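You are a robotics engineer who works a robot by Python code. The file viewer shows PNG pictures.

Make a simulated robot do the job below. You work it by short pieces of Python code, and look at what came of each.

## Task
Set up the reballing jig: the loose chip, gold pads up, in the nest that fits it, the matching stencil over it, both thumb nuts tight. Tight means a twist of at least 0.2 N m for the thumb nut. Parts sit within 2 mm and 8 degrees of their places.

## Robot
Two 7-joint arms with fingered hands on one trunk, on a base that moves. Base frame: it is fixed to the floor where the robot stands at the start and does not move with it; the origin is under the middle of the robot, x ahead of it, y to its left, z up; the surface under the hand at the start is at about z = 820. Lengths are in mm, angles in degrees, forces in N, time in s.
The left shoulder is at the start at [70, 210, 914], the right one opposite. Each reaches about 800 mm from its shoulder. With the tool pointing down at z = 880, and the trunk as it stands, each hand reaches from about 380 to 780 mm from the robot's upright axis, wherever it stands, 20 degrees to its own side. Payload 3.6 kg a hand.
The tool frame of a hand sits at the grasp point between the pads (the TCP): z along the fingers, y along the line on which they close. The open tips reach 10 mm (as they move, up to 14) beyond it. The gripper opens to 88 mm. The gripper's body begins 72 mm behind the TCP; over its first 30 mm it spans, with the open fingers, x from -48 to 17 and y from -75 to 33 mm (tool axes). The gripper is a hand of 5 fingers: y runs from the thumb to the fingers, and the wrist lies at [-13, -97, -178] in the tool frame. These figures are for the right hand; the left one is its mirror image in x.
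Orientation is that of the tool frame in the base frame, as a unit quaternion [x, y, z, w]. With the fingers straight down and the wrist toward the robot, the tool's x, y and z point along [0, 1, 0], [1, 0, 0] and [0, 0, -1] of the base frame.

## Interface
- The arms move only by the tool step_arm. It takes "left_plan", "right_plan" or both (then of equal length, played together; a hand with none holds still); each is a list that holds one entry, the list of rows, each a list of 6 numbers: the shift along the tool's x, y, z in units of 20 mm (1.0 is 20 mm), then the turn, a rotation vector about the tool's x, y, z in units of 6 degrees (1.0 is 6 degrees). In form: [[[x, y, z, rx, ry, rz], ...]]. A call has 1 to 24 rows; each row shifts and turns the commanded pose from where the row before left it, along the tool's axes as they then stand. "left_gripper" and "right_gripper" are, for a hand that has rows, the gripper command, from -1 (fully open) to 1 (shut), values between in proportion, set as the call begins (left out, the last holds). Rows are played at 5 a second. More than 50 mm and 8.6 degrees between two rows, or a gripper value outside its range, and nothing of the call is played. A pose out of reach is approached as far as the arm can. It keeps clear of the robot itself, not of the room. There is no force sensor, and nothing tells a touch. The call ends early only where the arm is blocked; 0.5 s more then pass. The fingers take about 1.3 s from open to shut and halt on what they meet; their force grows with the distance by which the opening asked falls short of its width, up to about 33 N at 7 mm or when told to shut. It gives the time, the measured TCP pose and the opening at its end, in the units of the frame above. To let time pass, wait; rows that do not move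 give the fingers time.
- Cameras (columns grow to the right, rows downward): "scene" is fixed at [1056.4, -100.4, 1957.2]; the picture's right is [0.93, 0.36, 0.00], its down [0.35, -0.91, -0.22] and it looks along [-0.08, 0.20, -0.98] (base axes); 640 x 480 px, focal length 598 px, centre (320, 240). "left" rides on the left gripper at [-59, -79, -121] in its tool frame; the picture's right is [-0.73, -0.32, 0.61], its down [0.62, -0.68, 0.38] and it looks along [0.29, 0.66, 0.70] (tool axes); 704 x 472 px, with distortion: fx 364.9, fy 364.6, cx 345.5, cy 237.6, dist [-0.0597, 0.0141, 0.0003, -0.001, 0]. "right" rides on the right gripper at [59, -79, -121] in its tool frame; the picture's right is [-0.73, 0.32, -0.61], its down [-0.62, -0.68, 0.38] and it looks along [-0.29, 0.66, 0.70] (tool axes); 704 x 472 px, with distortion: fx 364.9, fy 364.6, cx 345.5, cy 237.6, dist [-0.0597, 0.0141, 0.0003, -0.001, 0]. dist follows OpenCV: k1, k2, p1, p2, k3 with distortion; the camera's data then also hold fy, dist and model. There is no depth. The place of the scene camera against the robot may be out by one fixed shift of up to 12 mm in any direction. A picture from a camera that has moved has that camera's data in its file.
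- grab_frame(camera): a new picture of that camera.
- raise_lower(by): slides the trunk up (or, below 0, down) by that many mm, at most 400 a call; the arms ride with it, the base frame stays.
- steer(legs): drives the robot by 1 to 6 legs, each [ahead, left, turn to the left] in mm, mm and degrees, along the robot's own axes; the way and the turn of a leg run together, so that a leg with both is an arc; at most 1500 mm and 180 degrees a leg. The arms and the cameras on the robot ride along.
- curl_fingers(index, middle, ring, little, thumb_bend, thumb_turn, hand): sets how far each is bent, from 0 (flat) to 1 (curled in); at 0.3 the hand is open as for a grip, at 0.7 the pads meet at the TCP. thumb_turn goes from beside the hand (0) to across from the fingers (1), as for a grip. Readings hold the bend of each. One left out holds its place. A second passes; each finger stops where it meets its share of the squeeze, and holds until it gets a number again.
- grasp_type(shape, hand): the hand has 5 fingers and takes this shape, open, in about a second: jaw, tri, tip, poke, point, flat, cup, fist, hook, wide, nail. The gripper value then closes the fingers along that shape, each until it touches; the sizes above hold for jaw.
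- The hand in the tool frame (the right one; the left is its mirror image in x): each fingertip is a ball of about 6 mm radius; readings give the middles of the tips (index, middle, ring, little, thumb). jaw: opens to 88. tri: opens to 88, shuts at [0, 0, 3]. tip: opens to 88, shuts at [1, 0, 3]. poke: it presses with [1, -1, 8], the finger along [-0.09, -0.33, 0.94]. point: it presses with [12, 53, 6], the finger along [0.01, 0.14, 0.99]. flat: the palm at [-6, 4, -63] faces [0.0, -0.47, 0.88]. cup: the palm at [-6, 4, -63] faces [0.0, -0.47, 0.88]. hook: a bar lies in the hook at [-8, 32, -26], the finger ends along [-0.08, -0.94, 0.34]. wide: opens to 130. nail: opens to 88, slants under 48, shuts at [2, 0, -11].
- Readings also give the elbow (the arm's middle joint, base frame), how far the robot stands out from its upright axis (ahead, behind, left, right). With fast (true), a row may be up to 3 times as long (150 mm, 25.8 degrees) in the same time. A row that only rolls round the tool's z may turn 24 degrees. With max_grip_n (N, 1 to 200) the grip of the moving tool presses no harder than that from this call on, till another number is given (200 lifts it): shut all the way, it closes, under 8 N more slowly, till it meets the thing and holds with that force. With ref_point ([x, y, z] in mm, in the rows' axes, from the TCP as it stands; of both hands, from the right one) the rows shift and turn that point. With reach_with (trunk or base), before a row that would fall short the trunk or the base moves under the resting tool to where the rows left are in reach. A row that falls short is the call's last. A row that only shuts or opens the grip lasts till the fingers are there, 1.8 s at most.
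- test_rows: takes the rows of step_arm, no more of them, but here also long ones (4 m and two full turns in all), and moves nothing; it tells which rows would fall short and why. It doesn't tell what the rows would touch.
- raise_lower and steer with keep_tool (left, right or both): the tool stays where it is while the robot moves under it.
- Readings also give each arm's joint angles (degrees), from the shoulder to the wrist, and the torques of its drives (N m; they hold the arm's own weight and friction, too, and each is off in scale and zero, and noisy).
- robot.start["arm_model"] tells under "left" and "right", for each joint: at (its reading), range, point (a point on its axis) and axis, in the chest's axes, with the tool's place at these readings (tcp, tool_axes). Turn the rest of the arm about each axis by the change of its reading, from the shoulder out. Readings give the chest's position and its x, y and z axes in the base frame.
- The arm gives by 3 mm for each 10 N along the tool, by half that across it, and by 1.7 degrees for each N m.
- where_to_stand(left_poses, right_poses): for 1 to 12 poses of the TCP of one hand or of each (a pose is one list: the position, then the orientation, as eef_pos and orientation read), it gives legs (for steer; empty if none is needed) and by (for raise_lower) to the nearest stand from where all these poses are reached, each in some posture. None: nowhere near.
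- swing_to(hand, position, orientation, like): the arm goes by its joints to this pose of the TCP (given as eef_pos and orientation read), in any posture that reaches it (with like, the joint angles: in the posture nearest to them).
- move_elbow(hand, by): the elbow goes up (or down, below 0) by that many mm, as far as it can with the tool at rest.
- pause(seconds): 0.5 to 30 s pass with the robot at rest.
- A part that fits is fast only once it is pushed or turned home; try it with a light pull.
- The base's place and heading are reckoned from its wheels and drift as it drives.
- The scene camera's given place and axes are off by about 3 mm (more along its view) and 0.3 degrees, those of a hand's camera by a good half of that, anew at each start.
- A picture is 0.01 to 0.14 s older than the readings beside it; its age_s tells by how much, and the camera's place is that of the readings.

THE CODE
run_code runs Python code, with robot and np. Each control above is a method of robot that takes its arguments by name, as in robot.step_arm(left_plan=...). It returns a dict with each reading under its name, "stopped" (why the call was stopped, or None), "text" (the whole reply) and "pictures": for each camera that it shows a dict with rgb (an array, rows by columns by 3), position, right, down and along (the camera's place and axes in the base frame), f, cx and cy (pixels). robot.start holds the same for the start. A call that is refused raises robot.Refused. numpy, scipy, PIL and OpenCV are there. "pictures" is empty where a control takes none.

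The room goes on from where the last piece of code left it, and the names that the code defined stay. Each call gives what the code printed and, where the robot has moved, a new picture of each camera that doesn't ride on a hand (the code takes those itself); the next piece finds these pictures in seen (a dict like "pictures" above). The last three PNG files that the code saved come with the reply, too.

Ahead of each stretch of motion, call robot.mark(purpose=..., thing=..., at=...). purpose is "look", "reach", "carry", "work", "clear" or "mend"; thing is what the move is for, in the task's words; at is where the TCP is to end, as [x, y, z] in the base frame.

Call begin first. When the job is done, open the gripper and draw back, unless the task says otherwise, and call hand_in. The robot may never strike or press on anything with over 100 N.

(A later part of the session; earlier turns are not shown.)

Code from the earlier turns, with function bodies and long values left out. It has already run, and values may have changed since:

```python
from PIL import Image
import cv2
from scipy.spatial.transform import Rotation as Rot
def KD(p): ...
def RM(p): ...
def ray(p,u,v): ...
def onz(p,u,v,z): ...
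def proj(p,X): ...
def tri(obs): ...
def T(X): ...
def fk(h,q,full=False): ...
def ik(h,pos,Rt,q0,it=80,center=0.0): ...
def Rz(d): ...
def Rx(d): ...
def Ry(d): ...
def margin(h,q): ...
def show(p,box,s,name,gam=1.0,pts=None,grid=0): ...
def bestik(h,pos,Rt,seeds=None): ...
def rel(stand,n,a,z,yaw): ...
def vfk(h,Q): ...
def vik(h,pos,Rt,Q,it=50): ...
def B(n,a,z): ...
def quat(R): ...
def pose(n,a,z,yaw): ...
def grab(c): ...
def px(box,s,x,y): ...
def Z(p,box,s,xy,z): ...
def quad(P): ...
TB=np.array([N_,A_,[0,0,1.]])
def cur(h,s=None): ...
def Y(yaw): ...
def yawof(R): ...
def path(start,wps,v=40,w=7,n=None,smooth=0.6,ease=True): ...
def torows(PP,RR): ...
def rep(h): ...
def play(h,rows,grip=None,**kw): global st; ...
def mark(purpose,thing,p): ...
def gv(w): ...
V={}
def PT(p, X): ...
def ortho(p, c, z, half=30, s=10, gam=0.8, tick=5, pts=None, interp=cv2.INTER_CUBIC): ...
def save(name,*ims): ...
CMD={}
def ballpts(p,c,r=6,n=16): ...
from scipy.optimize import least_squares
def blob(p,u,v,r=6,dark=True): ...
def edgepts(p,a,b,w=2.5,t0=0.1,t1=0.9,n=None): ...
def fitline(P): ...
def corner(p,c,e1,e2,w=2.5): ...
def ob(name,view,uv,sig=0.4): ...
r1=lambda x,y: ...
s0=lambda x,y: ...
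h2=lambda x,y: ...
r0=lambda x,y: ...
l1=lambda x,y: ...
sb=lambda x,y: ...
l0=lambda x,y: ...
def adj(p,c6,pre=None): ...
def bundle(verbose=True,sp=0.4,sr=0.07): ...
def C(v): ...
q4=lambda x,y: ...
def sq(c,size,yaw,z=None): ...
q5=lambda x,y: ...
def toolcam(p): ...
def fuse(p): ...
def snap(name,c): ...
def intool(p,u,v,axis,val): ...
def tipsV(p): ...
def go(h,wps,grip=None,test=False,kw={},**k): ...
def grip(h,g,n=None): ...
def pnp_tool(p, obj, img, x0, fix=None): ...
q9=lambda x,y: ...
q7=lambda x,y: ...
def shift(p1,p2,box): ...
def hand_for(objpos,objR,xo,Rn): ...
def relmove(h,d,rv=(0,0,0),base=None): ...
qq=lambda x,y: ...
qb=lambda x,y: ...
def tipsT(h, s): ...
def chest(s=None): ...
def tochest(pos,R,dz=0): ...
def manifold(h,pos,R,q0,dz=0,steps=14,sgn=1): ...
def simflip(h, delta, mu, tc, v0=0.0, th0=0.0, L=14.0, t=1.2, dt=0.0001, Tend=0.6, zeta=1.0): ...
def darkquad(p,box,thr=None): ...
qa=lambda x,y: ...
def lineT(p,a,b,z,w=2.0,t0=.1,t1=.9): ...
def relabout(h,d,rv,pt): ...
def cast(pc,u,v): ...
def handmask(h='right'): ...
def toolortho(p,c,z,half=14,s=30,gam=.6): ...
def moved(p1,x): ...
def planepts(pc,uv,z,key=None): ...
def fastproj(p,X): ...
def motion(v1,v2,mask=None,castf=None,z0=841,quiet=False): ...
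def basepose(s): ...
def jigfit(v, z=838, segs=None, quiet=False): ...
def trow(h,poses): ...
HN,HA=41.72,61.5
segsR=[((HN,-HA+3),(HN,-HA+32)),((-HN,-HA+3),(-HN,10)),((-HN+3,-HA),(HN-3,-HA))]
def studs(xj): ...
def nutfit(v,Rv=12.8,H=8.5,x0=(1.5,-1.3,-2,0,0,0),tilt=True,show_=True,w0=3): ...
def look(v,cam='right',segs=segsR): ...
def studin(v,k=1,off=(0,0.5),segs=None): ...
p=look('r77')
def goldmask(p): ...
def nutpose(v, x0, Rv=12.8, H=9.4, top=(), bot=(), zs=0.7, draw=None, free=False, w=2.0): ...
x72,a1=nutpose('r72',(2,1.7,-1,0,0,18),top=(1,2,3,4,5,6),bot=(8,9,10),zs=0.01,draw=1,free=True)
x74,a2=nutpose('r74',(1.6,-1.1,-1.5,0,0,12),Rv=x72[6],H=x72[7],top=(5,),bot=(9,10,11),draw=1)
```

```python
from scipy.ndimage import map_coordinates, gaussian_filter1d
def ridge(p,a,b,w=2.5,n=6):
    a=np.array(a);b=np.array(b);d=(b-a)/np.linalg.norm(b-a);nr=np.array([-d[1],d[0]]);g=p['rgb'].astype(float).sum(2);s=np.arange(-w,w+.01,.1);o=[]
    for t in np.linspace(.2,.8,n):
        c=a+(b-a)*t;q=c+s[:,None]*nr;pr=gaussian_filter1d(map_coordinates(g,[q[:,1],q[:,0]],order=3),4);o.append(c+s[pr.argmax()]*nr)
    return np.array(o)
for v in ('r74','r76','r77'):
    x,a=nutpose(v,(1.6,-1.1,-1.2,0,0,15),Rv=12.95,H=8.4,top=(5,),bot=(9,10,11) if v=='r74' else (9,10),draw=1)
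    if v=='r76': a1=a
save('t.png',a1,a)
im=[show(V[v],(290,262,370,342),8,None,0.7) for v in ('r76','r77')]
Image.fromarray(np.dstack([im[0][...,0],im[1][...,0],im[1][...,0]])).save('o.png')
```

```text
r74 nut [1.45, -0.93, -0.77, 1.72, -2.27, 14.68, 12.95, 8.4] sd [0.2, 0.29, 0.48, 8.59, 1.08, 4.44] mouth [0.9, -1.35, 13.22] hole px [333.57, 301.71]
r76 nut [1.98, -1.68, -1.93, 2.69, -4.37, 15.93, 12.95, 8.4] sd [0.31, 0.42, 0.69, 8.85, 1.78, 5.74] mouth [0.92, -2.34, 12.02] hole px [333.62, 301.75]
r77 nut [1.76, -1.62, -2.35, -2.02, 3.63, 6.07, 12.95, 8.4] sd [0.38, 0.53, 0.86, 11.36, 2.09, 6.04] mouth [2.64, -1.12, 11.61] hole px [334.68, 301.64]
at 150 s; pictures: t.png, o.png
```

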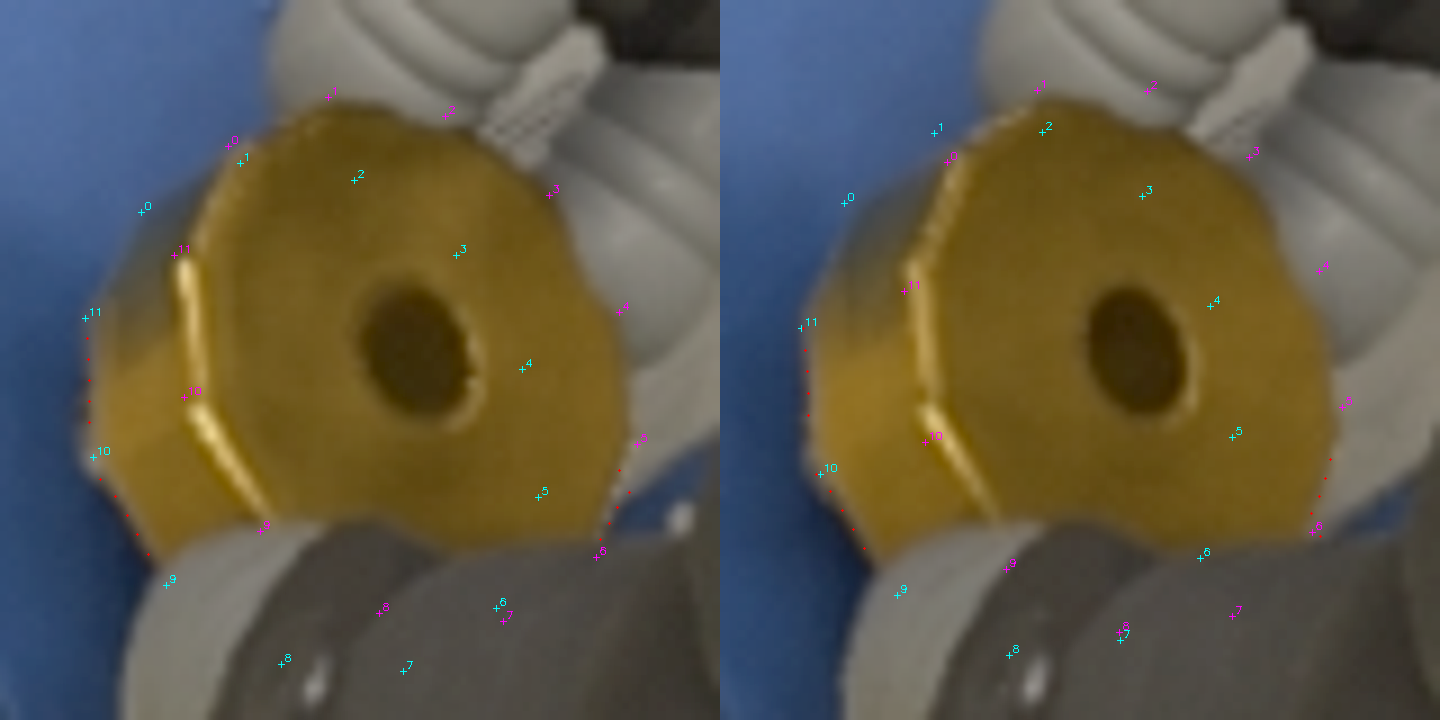

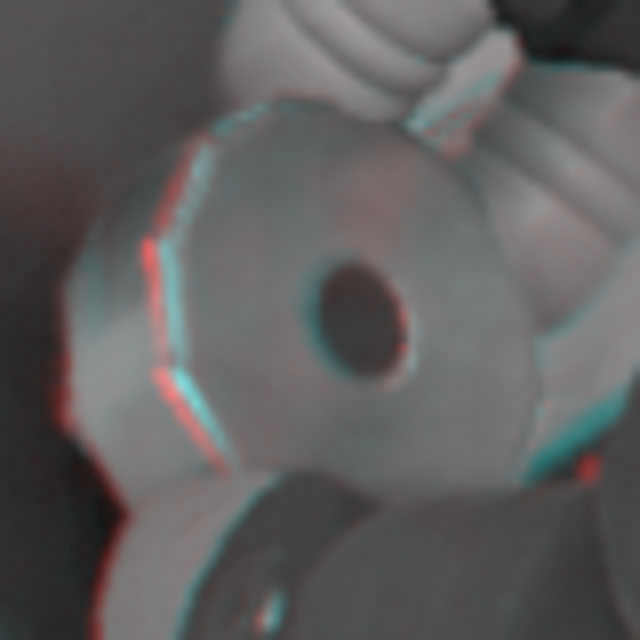

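```python
mark('work','thumb nut',(508.5,921.5,871))
go('right',[relmove('right',(0.7,-0.5,0.3))],v=1.0)
p=look('r78'); studin('r78')
def cmp(*vs,b=(290,262,370,342),s=7):
    save('t.png',*[show(V[v],b,s,None,0.7,grid=10) for v in vs])
cmp('r76','r77','r78')
```

```text
right t 150.7 stopped None pos [508.7 922.6 870.7] yaw 119.8 zaxis [ -0.   -0.3 -57.3] w 16.6 
  q [72.0, 16.4, -85.9, 71.2, 109.2, -69.9, -73.2] tau [14.23, -0.22, 4.97, 1.58, 0.63, 0.11, 0.01] 
  tips [[7.9, 14.2, 3.8], [-7.0, 12.7, 2.8], [-20.7, -3.7, -54.7], [-31.2, -5.5, -59.6], [-0.1, -16.3, 1.8]] elbow [ 374.5  625.3 1091.6]
  cmd [506.9 924.1 871.7] err [ 1.8 -1.5 -1. ]
[508.5 922.4 871.8] yaw 119.8 [ -0.1  -0.3 -57.3]
r78 jig [509.45, 958.35, -1.2, 838.44] in tool [-18.83, 30.78, 33.2] rel yaw -120.97 med 0.023
stud [508.9 920.8] tip in tool [0.42, -1.59, 10.18]
at 151 s; pictures: scene, t.png
```

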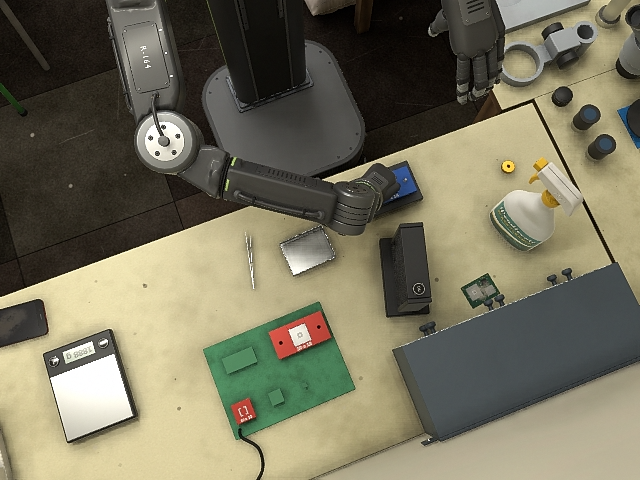

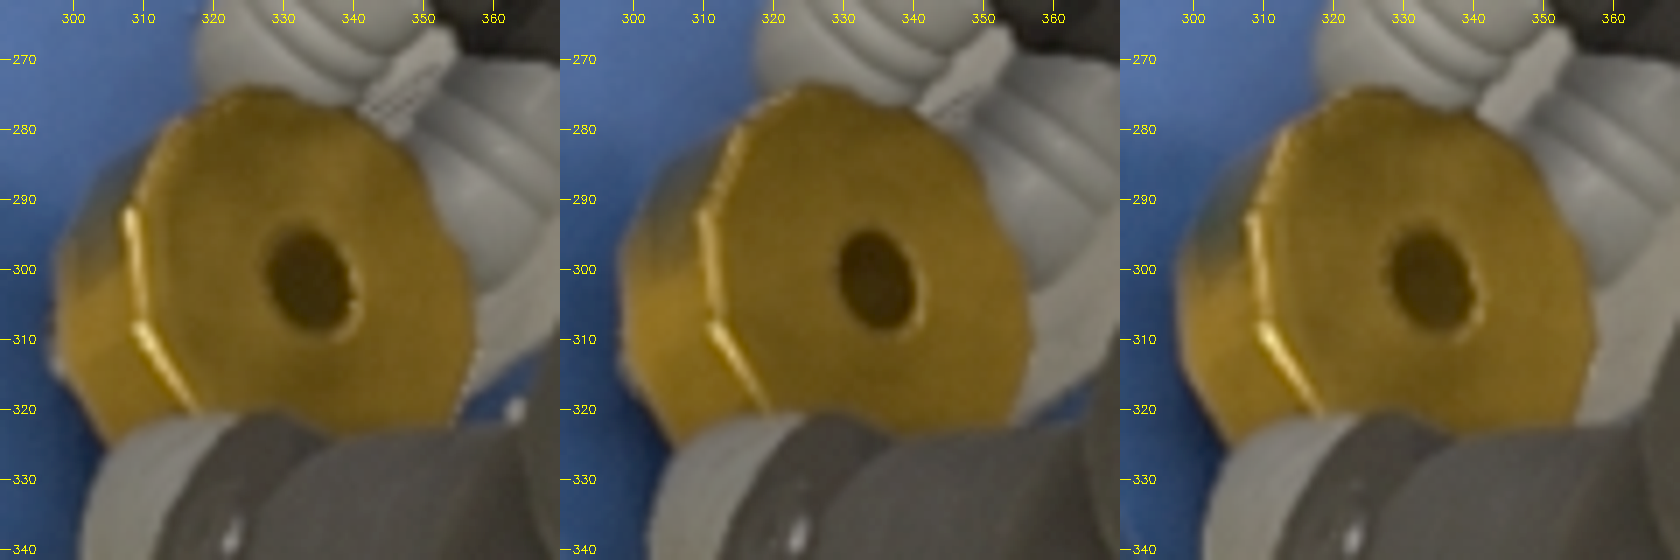

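```python
go('right',[relmove('right',(-0.2,0,2.0))],v=1.2)
p=look('r79'); studin('r79'); print(shift(V['r78'],p,(315,285,350,318)))
cmp('r76','r78','r79')
```

```text
right t 151.9 stopped None pos [508.9 923.4 868.5] yaw 119.8 zaxis [ -0.1  -0.4 -57.3] w 16.3 
  q [71.7, 16.2, -85.8, 70.6, 109.1, -69.9, -73.5] tau [14.5, -1.57, 5.32, 1.87, 0.88, 0.03, 0.0] 
  tips [[8.6, 13.1, 3.3], [-7.2, 11.9, 3.8], [-20.7, -3.7, -54.7], [-31.2, -5.5, -59.6], [-0.8, -18.4, 2.6]] elbow [ 376.2  627.5 1092.3]
  cmd [507.1 924.2 869.7] err [ 1.8 -0.7 -1.2]
[508.7 923.  868.5] yaw 119.8 [ -0.1  -0.3 -57.3]
r79 jig [509.13, 958.82, -1.21, 837.84] in tool [-18.35, 31.01, 30.47] rel yaw -120.98 med 0.024
stud [508.5 921.3] tip in tool [0.93, -1.37, 7.48]
([-0.6800000071525574, 1.2400000095367432], 0.949)
at 152 s; pictures: scene, t.png
```

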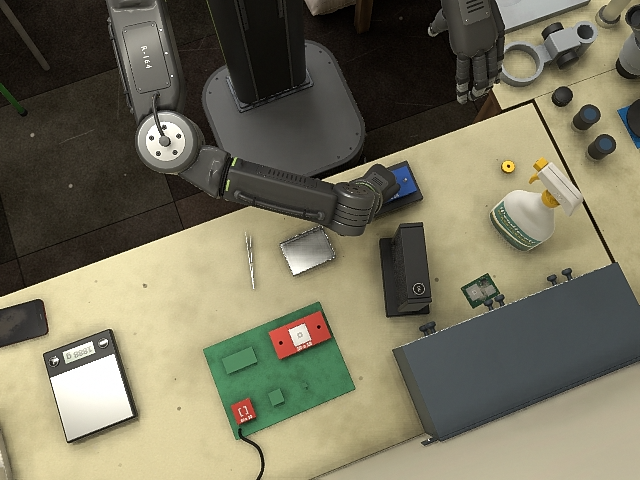

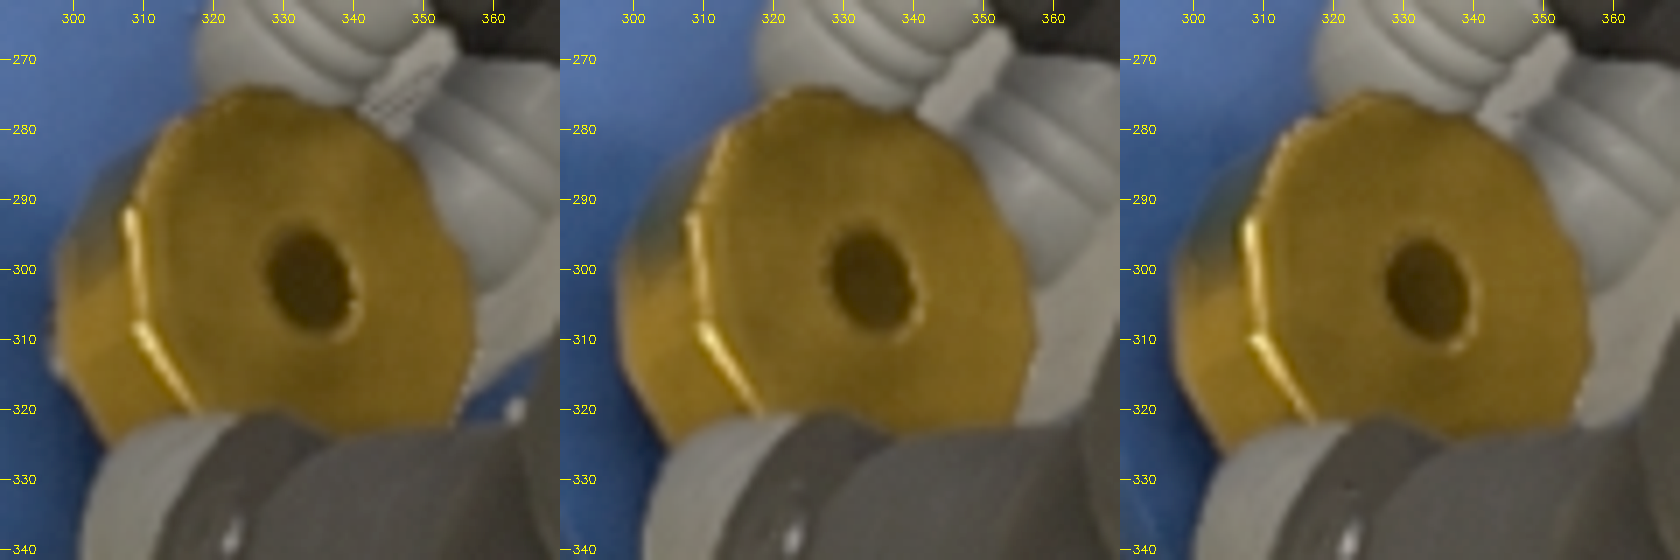

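```python
go('right',[relmove('right',(0.0,-0.6,2.2))],v=1.2)
p=look('r80'); studin('r80'); print(shift(V['r78'],p,(315,285,350,318)))
cmp('r78','r79','r80')
```

```text
right t 153.2 stopped None pos [508.7 923.5 869.4] yaw 119.8 zaxis [ -0.1  -0.2 -57.3] w 16.4 
  q [71.6, 16.4, -85.7, 70.8, 109.0, -69.8, -73.6] tau [12.19, -0.4, 3.56, 1.59, 0.51, -0.63, 0.06] 
  tips [[8.6, 13.1, 3.3], [-7.2, 11.9, 3.8], [-20.7, -3.7, -54.7], [-31.2, -5.5, -59.6], [0.3, -16.8, 1.4]] elbow [ 375.3  627.4 1088.6]
  cmd [507.4 923.7 867.5] err [ 1.3 -0.2  1.9]
[508.6 922.5 869. ] yaw 119.8 [ -0.1  -0.2 -57.3]
r80 jig [509.14, 958.65, -1.21, 838.99] in tool [-18.58, 31.15, 29.92] rel yaw -121.03 med 0.023
stud [508.5 921.1] tip in tool [0.69, -1.18, 6.87]
([0.7599999904632568, 0.9200000166893005], 0.952)
at 153 s; pictures: scene, t.png
```

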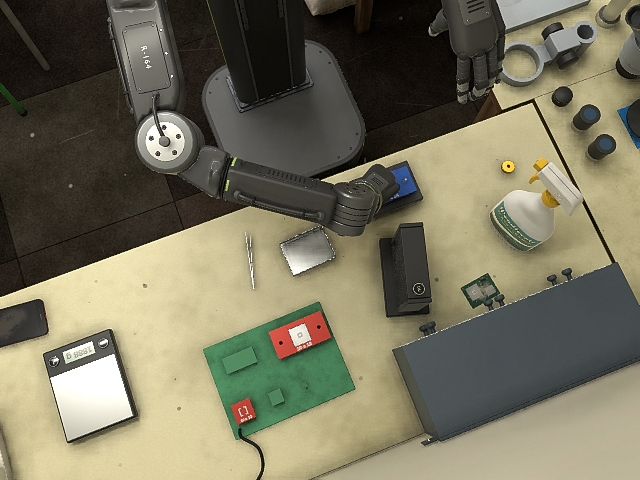

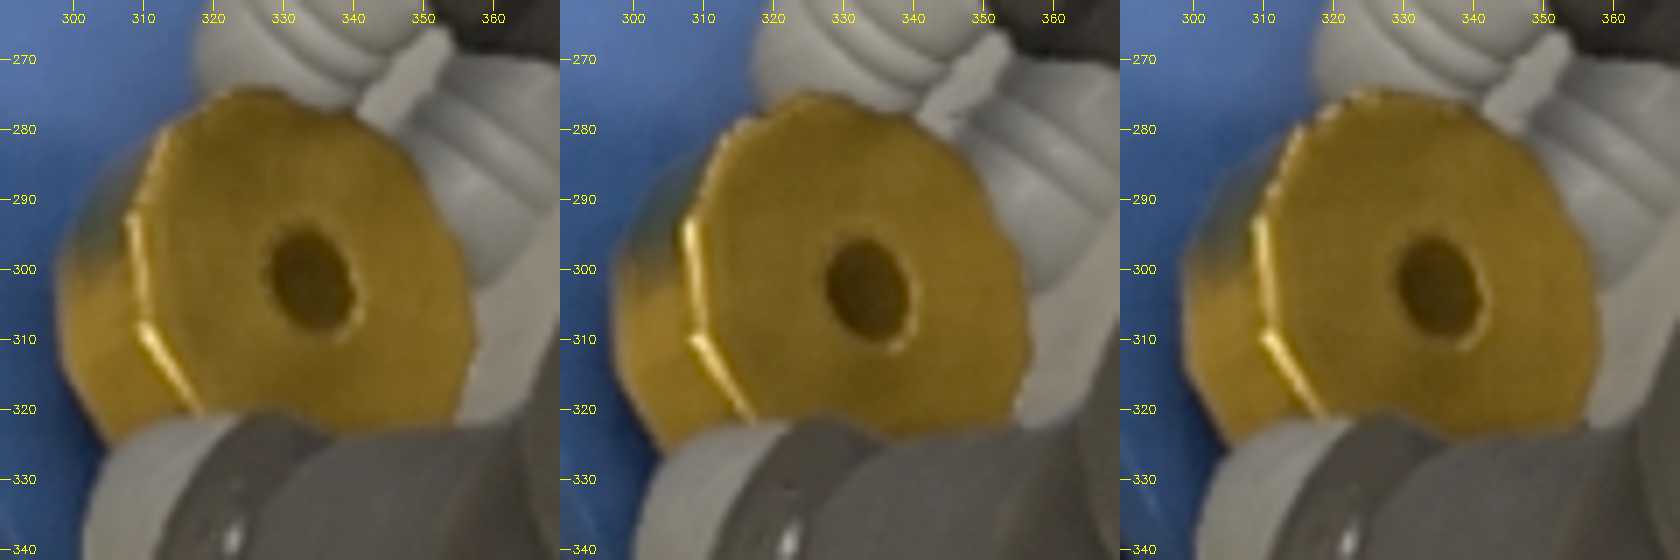

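```python
def arc(h,y1,ax1,z1,off,w=8.3,ease=True):
    c,R=CMD[h]; y0=yawof(R); off=np.r_[off,0.]; ax0=(c+R@off)[:2]
    L=abs(y1-y0)/w; ra=min(1.5,L) if ease else 0; n=int(np.ceil(L+ra))
    tt=np.linspace(0,1,2001); fr=max(1e-6,min(.5,ra/(L+ra))); vel=np.minimum(1,np.minimum(tt,1-tt)/fr)+1e-9; ss=np.cumsum(vel); ss=(ss-ss[0])/(ss[-1]-ss[0])
    u=np.interp(np.arange(n+1)/n,tt,ss)
    RR=np.array([Y(y0+(y1-y0)*t) for t in u]); PP=np.array([np.r_[ax0+(np.array(ax1)-ax0)*t,c[2]+(z1-c[2])*t]-Rr@off for t,Rr in zip(u,RR)])
    return PP,RR
def doarc(h,y1,ax1,z1,off,grip=None,kw={},**k):
    PP,RR=arc(h,y1,ax1,z1,off,**k); play(h,torows(PP,RR),grip,**kw); CMD[h]=(PP[-1],RR[-1]); print('  cmd',PP[-1])
print(robot.test_rows(right_plan=[[[0,0,0,0,0,3.9]]*2],ref_point=[0.8,-1.3,0])['text'][:200])
doarc('right',30,(508.0,921.7),867.3,(0.8,-1.3))
p=look('r81')
Image.fromarray(p['rgb']).save('r.png'); cmp('r80','r81')
```

```text
every row is in reach
right fingertips at the last pose, as now bent (base frame): [[1034.0, 254.0, 862.0], [1039.0, 240.0, 863.0], [1031.0, 221.0, 921.0], [1034.0, 212.0, 925.0], [1010.0, 234.0, 864.
right t 156.1 stopped None pos [510.  920.  867.1] yaw 30.1 zaxis [ -0.1  -0.1 -57.3] w 16.6 
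  q [69.5, 25.4, -91.7, 105.3, 37.7, -63.5, 59.9] tau [10.8, -0.56, 4.36, 1.83, 0.03, 0.17, 0.07] 
  tips [[8.6, 13.1, 3.3], [-7.2, 11.9, 3.8], [-20.7, -3.7, -54.7], [-31.2, -5.5, -59.6], [0.3, -16.8, 1.4]] elbow [ 360.1  578.9 1083.4]
  cmd [509.5 921.7 867.3]
[509.8 920.  867.9] yaw 30.1 [ -0.1  -0.1 -57.3]
at 156 s; pictures: scene, r.png, t.png
```

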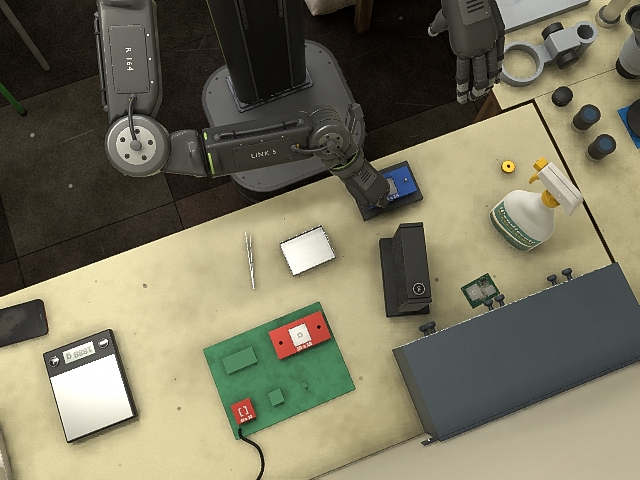

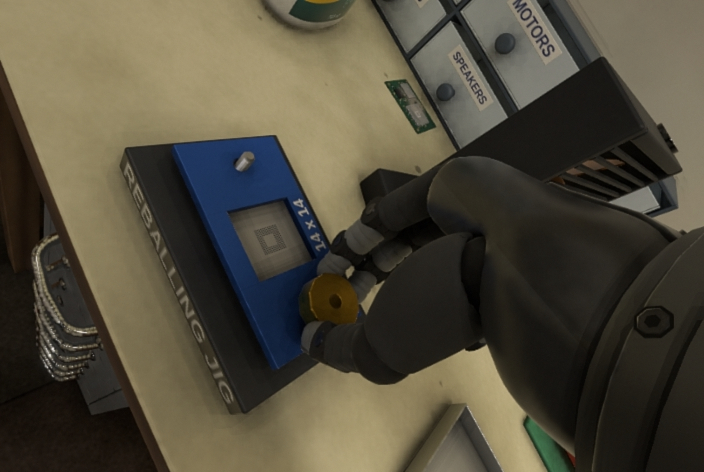

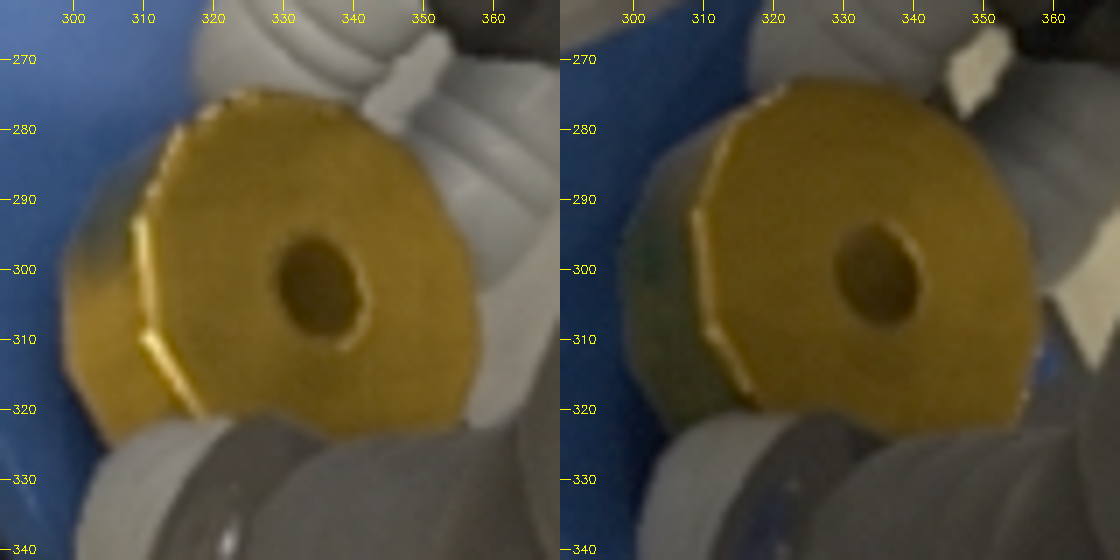

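```python
def hmask(cam):
    m=np.full((472,704),255,'u1')
    poly=np.array([(704,130),(450,145),(410,175),(360,195),(325,235),(310,268),(290,290),(288,360),(305,385),(390,400),(420,395),(490,365),(570,472),(704,472)])
    if cam=='left': poly[:,0]=691-poly[:,0]
    cv2.fillPoly(m,[poly],0); m[:5]=0;m[-5:]=0;m[:,:5]=0;m[:,-5:]=0; return m
JX=np.array([509.0,959.0,-1.25,838.7])
def jigauto(v,x0=None,draw=False,quiet=False,ws=(6,2.5,2.0)):
    p=V[v]; pc=C(p); x=np.array(JX if x0 is None else x0,float); x00=x.copy()
    def F(x,n,a,dz=0): return np.r_[x[:2]+Rz(x[2])[:2,:2]@np.array([n,a]),x[3]+dz]
    for w in ws:
        m=hmask(p['cam'])
        hull=cv2.convexHull(PT(pc,[F(x,sn*29,sa*54.5,dz) for sn in(1,-1) for sa in (1,-1) for dz in (8,14)]).astype('i4')); cv2.fillPoly(m,[hull],0)
        for sa in (1,-1):
            hull=cv2.convexHull(PT(pc,[F(x,rr*np.cos(t),sa*38+rr*np.sin(t),dz) for t in np.arange(0,6.3,.5) for rr,dz in ((15,13),(15,32))]).astype('i4')); cv2.fillPoly(m,[hull],0)
        E=[]
        for k,val,half in ((0,HN,HA),(0,-HN,HA),(1,HA,HN),(1,-HA,HN)):
            for t in np.arange(-half+3,half-8,6):
                ab=PT(pc,[F(x,*((val,t+d) if k==0 else (t+d,val))) for d in (0,6)])
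                ij=ab.round().astype(int)
                if (ij<0).any() or (ij[:,0]>703).any() or (ij[:,1]>471).any() or not m[ij[:,1],ij[:,0]].all(): continue
                for e in edgepts(pc,*ab,w=w,t0=.15,t1=.85,n=3): E.append((k,val,e))
        rays=[ray(pc,*e) for _,_,e in E]; O=TB@rays[0][0]; D=np.array([TB@r[1] for r in rays]); K_=np.array([e[0] for e in E]); VAL=np.array([e[1] for e in E])
        def res(x):
            X=O+D*((x[3]-O[2])/D[:,2])[:,None]; L=(X[:,:2]-x[:2])@Rz(x[2])[:2,:2]
            return np.r_[(L[np.arange(len(L)),K_]-VAL)/0.2,(x[3]-x00[3])/1.5,(x[:2]-x00[:2])/5]
        s=least_squares(res,x,loss='cauchy' if w<3 else 'soft_l1'); x=s.x
    cnt={(k,val):int(((K_==k)&(VAL==val)).sum()) for k,val in set(zip(K_,VAL))}
    if not quiet: print(v,'jig',x.round(2).tolist(),'n',sorted(cnt.values()),'med %.2f'%(0.2*np.median(np.abs(s.fun))))
    if draw:
        a=p['rgb'].copy()
        for _,_,e in E: cv2.circle(a,(int(round(e[0])),int(round(e[1]))),1,(255,0,0),-1)
        Image.fromarray(a).save('r.png')
    return x
def holepx(p,u,v_):
    g=p['rgb'].astype(float).sum(2); gs=cv2.GaussianBlur(g,(0,0),3); x0,y0=int(u),int(v_); w=gs[y0-9:y0+10,x0-9:x0+10]; j,i=np.unravel_index(w.argmin(),w.shape); u,v_=x0-9+i,y0-9+j
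    for _ in range(4):
        x0_,y0_=int(round(u)),int(round(v_)); r=11; w_=g[y0_-r:y0_+r+1,x0_-r:x0_+r+1]; yy,xx=np.mgrid[y0_-r:y0_+r+1,x0_-r:x0_+r+1]
        d=np.hypot(xx-u,yy-v_); lo=np.median(w_[d<3]); bg=np.percentile(w_[(d>9.5)&(d<11)],25)
        m=np.clip(((bg-w_)/(bg-lo)-0.35)/0.3,0,1)*(d<9.5); u,v_=(m*xx).sum()/m.sum(),(m*yy).sum()/m.sum()
    return np.array([u,v_])
def nutstate(v,k=1,uv=None,**kw):
    p=V[v]; pc=C(p); x=jigauto(v,**kw); pp,R=p['tcp']; s=studs(x)[k]
    if uv is None: uv=PT(pc,[np.r_[s,pp[2]+2]])[0]
    h=holepx(p,*uv); o,d=ray(pc,*h); o=TB@o; d=TB@d
    t=(s-o[:2])@d[:2]/(d[:2]@d[:2]); X=o+t*d
    print('   hole px',h.round(1),'nut top above jig %.2f'%(X[2]-x[3]),'miss %.2f'%np.linalg.norm(X[:2]-s),'| nut in tool',(R.T@(X-pp)).round(2).tolist(),'| tcp above jig %.2f'%(pp[2]-x[3]))
    return x,X
for v in ('r78','r79','r80'): nutstate(v)
nutstate('r81',draw=True);
```

```text
r78 jig [509.51, 958.34, -1.26, 838.46] n [12, 37, 42] med 0.04
   hole px [333.8 301.7] nut top above jig 34.99 miss 1.25 | nut in tool [1.73, -1.34, -1.63] | tcp above jig 33.35
r79 jig [509.15, 958.82, -1.24, 837.86] n [12, 38, 39] med 0.04
   hole px [333.3 303.1] nut top above jig 31.71 miss 0.24 | nut in tool [1.41, -1.7, -1.03] | tcp above jig 30.66
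r80 jig [509.17, 958.65, -1.24, 838.98] n [12, 38, 39] med 0.04
   hole px [334.8 302.7] nut top above jig 31.76 miss 0.25 | nut in tool [1.16, -1.5, -1.68] | tcp above jig 30.07
r81 jig [507.84, 958.81, -1.31, 839.08] n [6, 12, 55] med 0.14
   hole px [335.  301.6] nut top above jig 31.88 miss 0.09 | nut in tool [1.94, -1.92, -3.04] | tcp above jig 28.83
at 156 s; pictures: r.png
```

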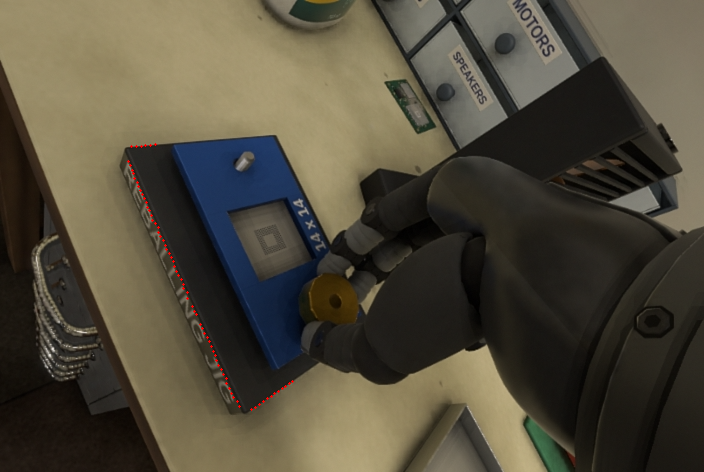

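```python
doarc('right',-60,(508.0,921.7),867.2,(1.1,-1.3))
p=look('r82')
Image.fromarray(p['rgb']).save('o.png'); cmp('r80','r81','r82'); nutstate('r82',draw=True);
```

```text
right t 159.1 stopped None pos [508.4 919.4 867.2] yaw -59.8 zaxis [ -0.   -0.2 -57.3] w 16.6 
  q [101.1, -12.8, -131.5, 80.1, 90.1, -81.1, 150.0] tau [13.92, 1.06, 3.74, -2.66, -0.69, 0.04, 0.16] 
  tips [[7.7, 14.0, 3.8], [-7.2, 11.9, 3.8], [-20.7, -3.7, -54.7], [-31.2, -5.5, -59.6], [0.3, -16.8, 1.4]] elbow [ 379.6  774.4 1225.2]
  cmd [507.7 920.  867.2]
[507.8 919.1 867.5] yaw -59.8 [ -0.   -0.2 -57.3]
r82 jig [509.5, 959.12, -1.34, 838.5] n [3, 18, 24, 57] med 0.02
   hole px [335.3 301.9] nut top above jig 31.38 miss 0.50 | nut in tool [1.41, -1.46, -2.34] | tcp above jig 29.04
at 159 s; pictures: scene, o.png, t.png, r.png
```

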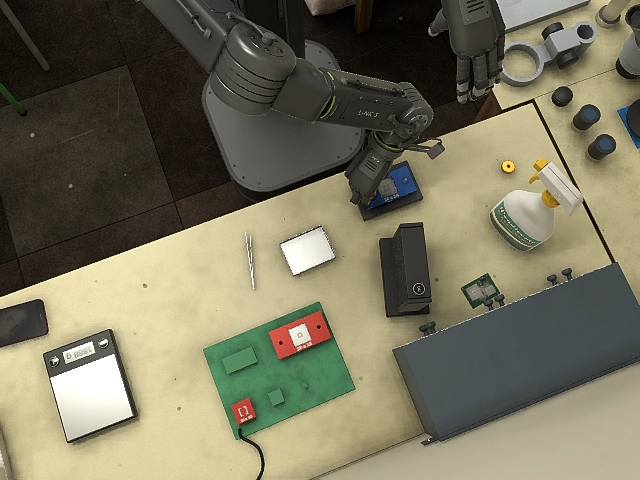

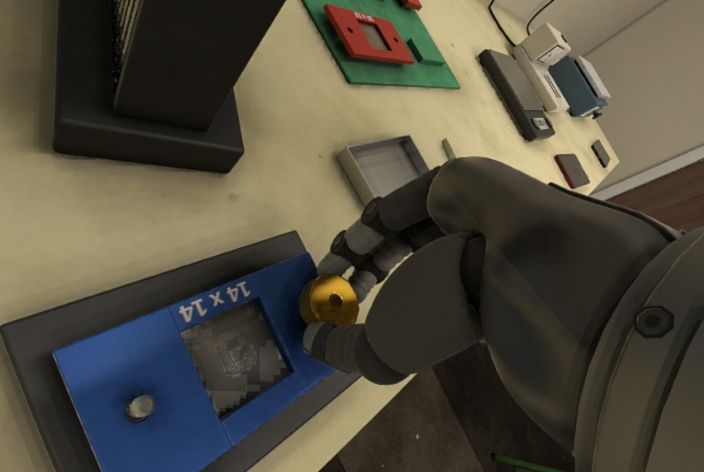

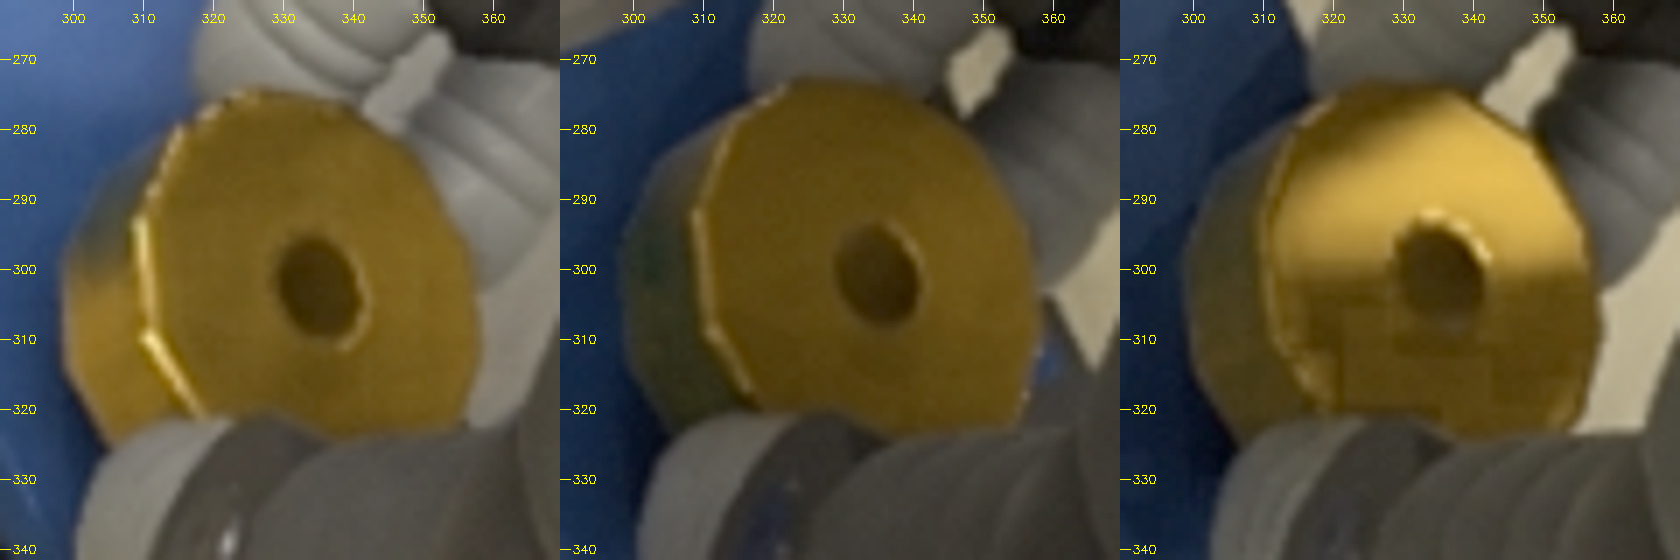

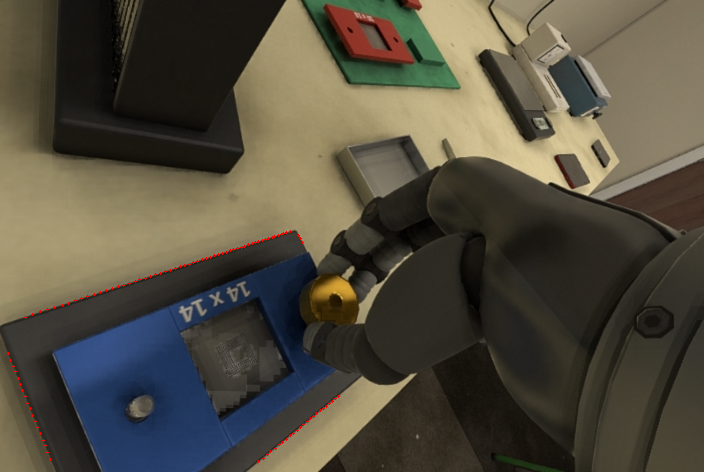

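```python
def rollrows(deg,w):
    # deg>0: clockwise seen from above (about tool z)
    L=abs(deg)/w; ra=min(1.5,L); n=int(np.ceil(L+ra))
    tt=np.linspace(0,1,2001); fr=min(.5,ra/(L+ra)); vel=np.minimum(1,np.minimum(tt,1-tt)/fr)+1e-9; ss=np.cumsum(vel); ss=(ss-ss[0])/(ss[-1]-ss[0])
    return [[0,0,0,0,0,float(d)] for d in np.diff(np.interp(np.arange(n+1)/n,tt,ss))*deg/6]
def roll(h,y1,off,w,grip=None,pre=0,axis=None,z=None,test=False,post=0,**kw):
    c,R=CMD[h]; o=np.r_[off,0.]; a0=c+R@o; a1=a0.copy()
    if axis is not None: a1[:2]=axis
    if z is not None: a1[2]=z
    rows=[[0.]*6 for _ in range(pre)]
    if pre: rows[-1][:3]=(R.T@(a1-a0)/20).tolist()
    else: a1=a0
    rows+=rollrows(yawof(R)-y1,w)+[[0.]*6]*post; assert len(rows)<=24,len(rows)
    if test: print(len(rows),robot.test_rows(**{h+'_plan':[rows]},ref_point=o.tolist())['text'].split('\n')[0]); return
    play(h,rows,grip,ref_point=o.tolist(),**kw); R1=Y(y1); CMD[h]=(a1-R1@o,R1)
OFF=(1.0,-1.2)
roll('right',120,OFF,22,pre=3,axis=(508.3,921.4),z=868.4,test=True)
roll('right',120,OFF,22,grip=gv(44),pre=3,axis=(508.3,921.4),z=868.4)
p=look('r83'); nutstate('r83'); print(CMD['right'][0])
Image.fromarray(p['rgb']).save('r.png'); cmp('r80','r83',b=(270,250,380,360),s=6)
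```

```text
13 every row is in reach
right t 163.8 stopped None pos [508.9 922.1 868.9] yaw 119.9 zaxis [ -0.1   0.3 -57.3] w 43.3 
  q [79.6, 16.0, -99.5, 70.4, 122.0, -62.4, -78.2] tau [15.85, -0.06, 5.13, 0.11, 0.4, 0.02, 0.04] 
  tips [[6.4, 27.5, 4.1], [-7.9, 28.5, 4.0], [-20.9, -6.2, -45.4], [-31.2, -6.9, -52.1], [-0.5, -29.1, 1.7]] elbow [ 385.7  630.2 1125. ]
[508.9 921.8 868.5] yaw 119.9 [  0.    0.2 -57.3]
r83 jig [508.69, 958.41, -1.33, 838.79] n [12, 39, 42] med 0.03
   hole px [334.4 300.4] nut top above jig 31.26 miss 0.26 | nut in tool [1.69, -0.63, -1.53] | tcp above jig 29.73
[508.6 922.9 868.4]
at 164 s; pictures: scene, r.png, t.png
```

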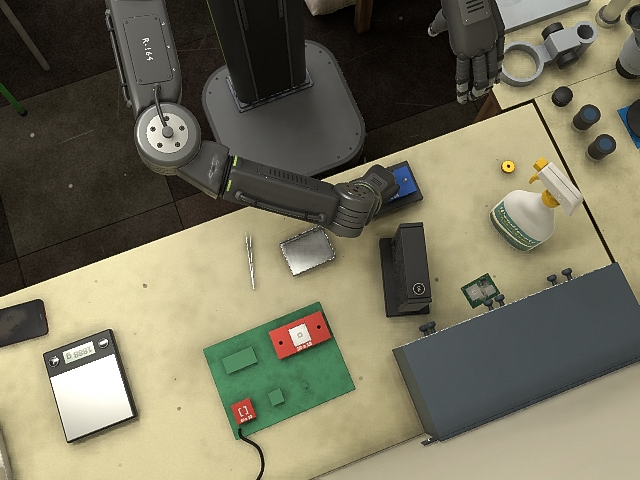

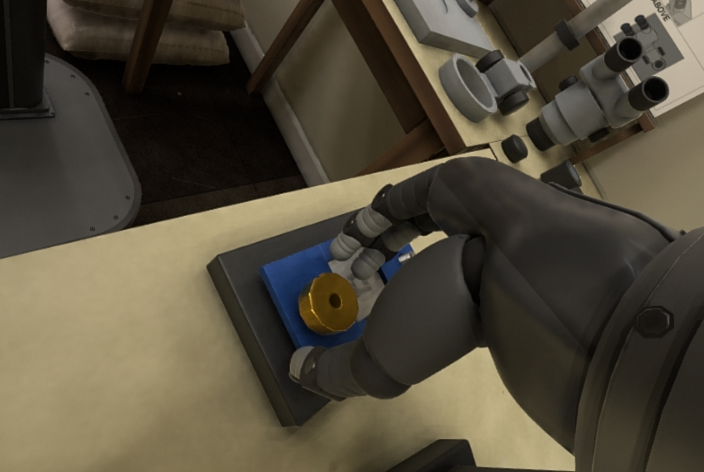

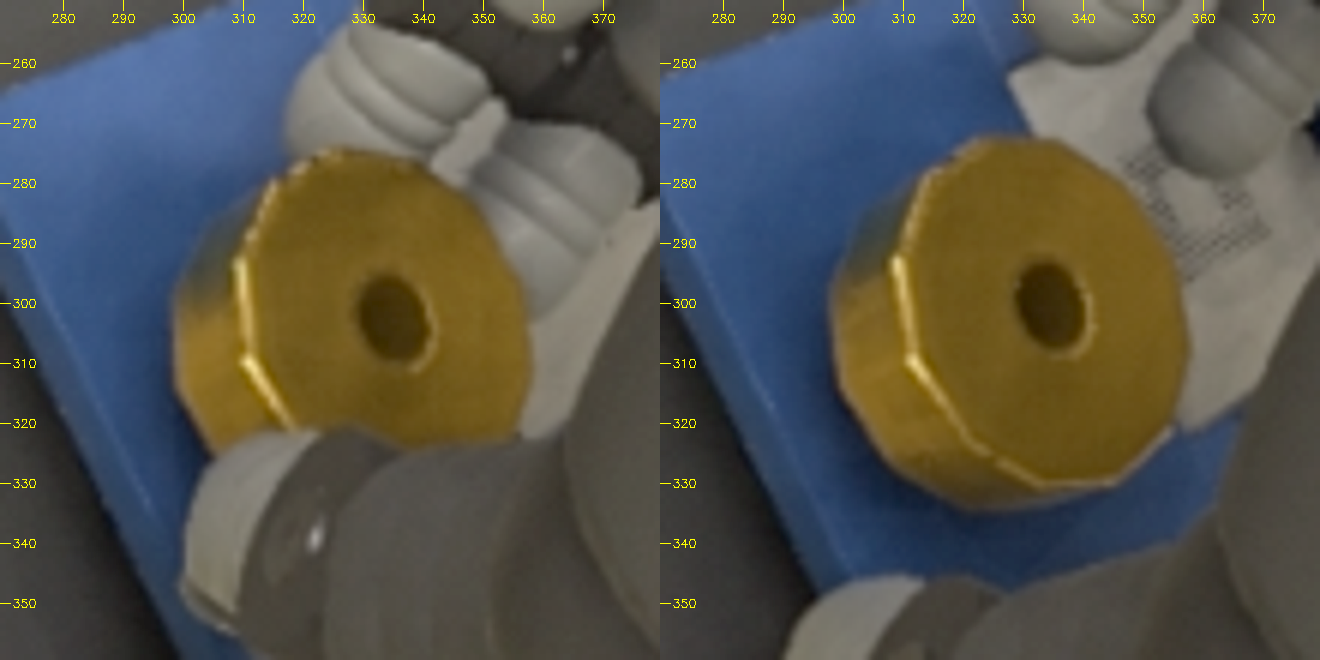

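```python
vi=84
def cycle(h,y0,y1,off,axis,k,w=15,wb=22,ztop=None,back=True,width=40,dz=0.5):
    global vi
    roll(h,y1,off,w,grip=1,pre=3)
    v='%s%d'%(h[0],vi); vi+=1; snap(v,h); x,X=nutstate(v,k=k)
    if not back: return x,X
    roll(h,y0,off,wb,grip=gv(width),pre=3,axis=axis,z=CMD[h][0][2]-dz)
    v='%s%d'%(h[0],vi); vi+=1; snap(v,h); return nutstate(v,k=k)
last=31.26
for i in range(2):
    x,X=cycle('right',120,-60,OFF,(508.3,921.4),1)
    hgt=X[2]-x[3]
    if abs(x[2]+1.28)>0.6 or not (0.25<last-hgt<0.8): print('STOP'); break
    last=hgt
cmp('r83','r%d'%(vi-2),'r%d'%(vi-1),b=(270,250,380,360),s=5)
```

```text
right t 169.1 stopped None pos [508.4 917.9 866.8] yaw -59.7 zaxis [  0.3   0.1 -57.3] w 15.7 
  q [102.0, -12.7, -132.0, 80.7, 90.5, -80.4, 150.1] tau [15.85, 2.86, 2.8, -3.89, -1.56, -0.41, 0.3] 
  tips [[6.9, 12.5, 2.6], [-8.8, 11.0, 2.5], [-20.9, -3.1, -55.5], [-30.4, -5.5, -59.1], [-0.7, -17.4, 3.3]] elbow [ 379.3  772.1 1224.7]
r84 jig [509.73, 958.97, -1.22, 838.01] n [3, 15, 24, 57] med 0.02
   hole px [333.4 303.5] nut top above jig 31.04 miss 0.23 | nut in tool [1.86, -2.59, -2.21] | tcp above jig 28.83
right t 173.8 stopped None pos [509.5 921.8 867.9] yaw 120.0 zaxis [ -0.1  -0.1 -57.3] w 39.3 
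  q [80.4, 15.7, -101.0, 70.1, 123.6, -62.0, -78.8] tau [16.03, -0.42, 4.87, 0.35, 0.37, 0.11, 0.04] 
  tips [[7.7, 25.9, 3.6], [-6.9, 26.5, 3.1], [-20.8, -6.6, -46.8], [-29.9, -5.9, -52.0], [0.1, -27.3, 2.8]] elbow [ 385.6  625.8 1128.7]
r85 jig [509.6, 958.35, -1.13, 839.11] n [9, 39, 39] med 0.03
   hole px [335.7 300.5] nut top above jig 30.78 miss 0.27 | nut in tool [1.2, -0.41, -1.79] | tcp above jig 28.99
right t 178.7 stopped None pos [508.8 919.6 868. ] yaw -59.4 zaxis [  0.2   0.1 -57.3] w 16.3 
  q [101.3, -12.2, -131.1, 80.6, 89.4, -81.2, 150.1] tau [15.73, 2.77, 2.86, -3.85, -1.48, -0.24, 0.29] 
  tips [[7.9, 12.8, 4.0], [-8.8, 11.1, 3.9], [-20.5, -3.6, -55.4], [-31.3, -4.2, -59.4], [-0.4, -17.6, 2.1]] elbow [ 380.2  772.4 1221. ]
r86 jig [509.51, 959.87, -1.09, 839.03] n [3, 18, 24, 57] med 0.02
   hole px [335.8 304. ] nut top above jig 30.76 miss 0.35 | nut in tool [0.96, -2.36, -2.63] | tcp above jig 28.14
right t 183.4 stopped None pos [510.3 921.5 867.6] yaw 120.0 zaxis [ -0.2   0.3 -57.3] w 39.7 
  q [80.1, 15.9, -100.8, 70.3, 123.4, -61.7, -78.9] tau [15.68, -0.52, 5.02, 0.76, 0.38, 0.18, 0.05] 
  tips [[7.6, 26.4, 4.1], [-6.6, 26.2, 3.1], [-20.8, -5.8, -45.7], [-30.7, -7.3, -51.7], [-0.2, -27.7, 2.0]] elbow [ 383.1  627.5 1125.4]
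r87 jig [509.54, 957.62, -1.1, 837.79] n [11, 39, 39] med 0.02
   hole px [334.1 302.1] nut top above jig 30.23 miss 0.22 | nut in tool [1.19, -0.95, -0.93] | tcp above jig 29.31
at 183 s; pictures: scene, t.png
```

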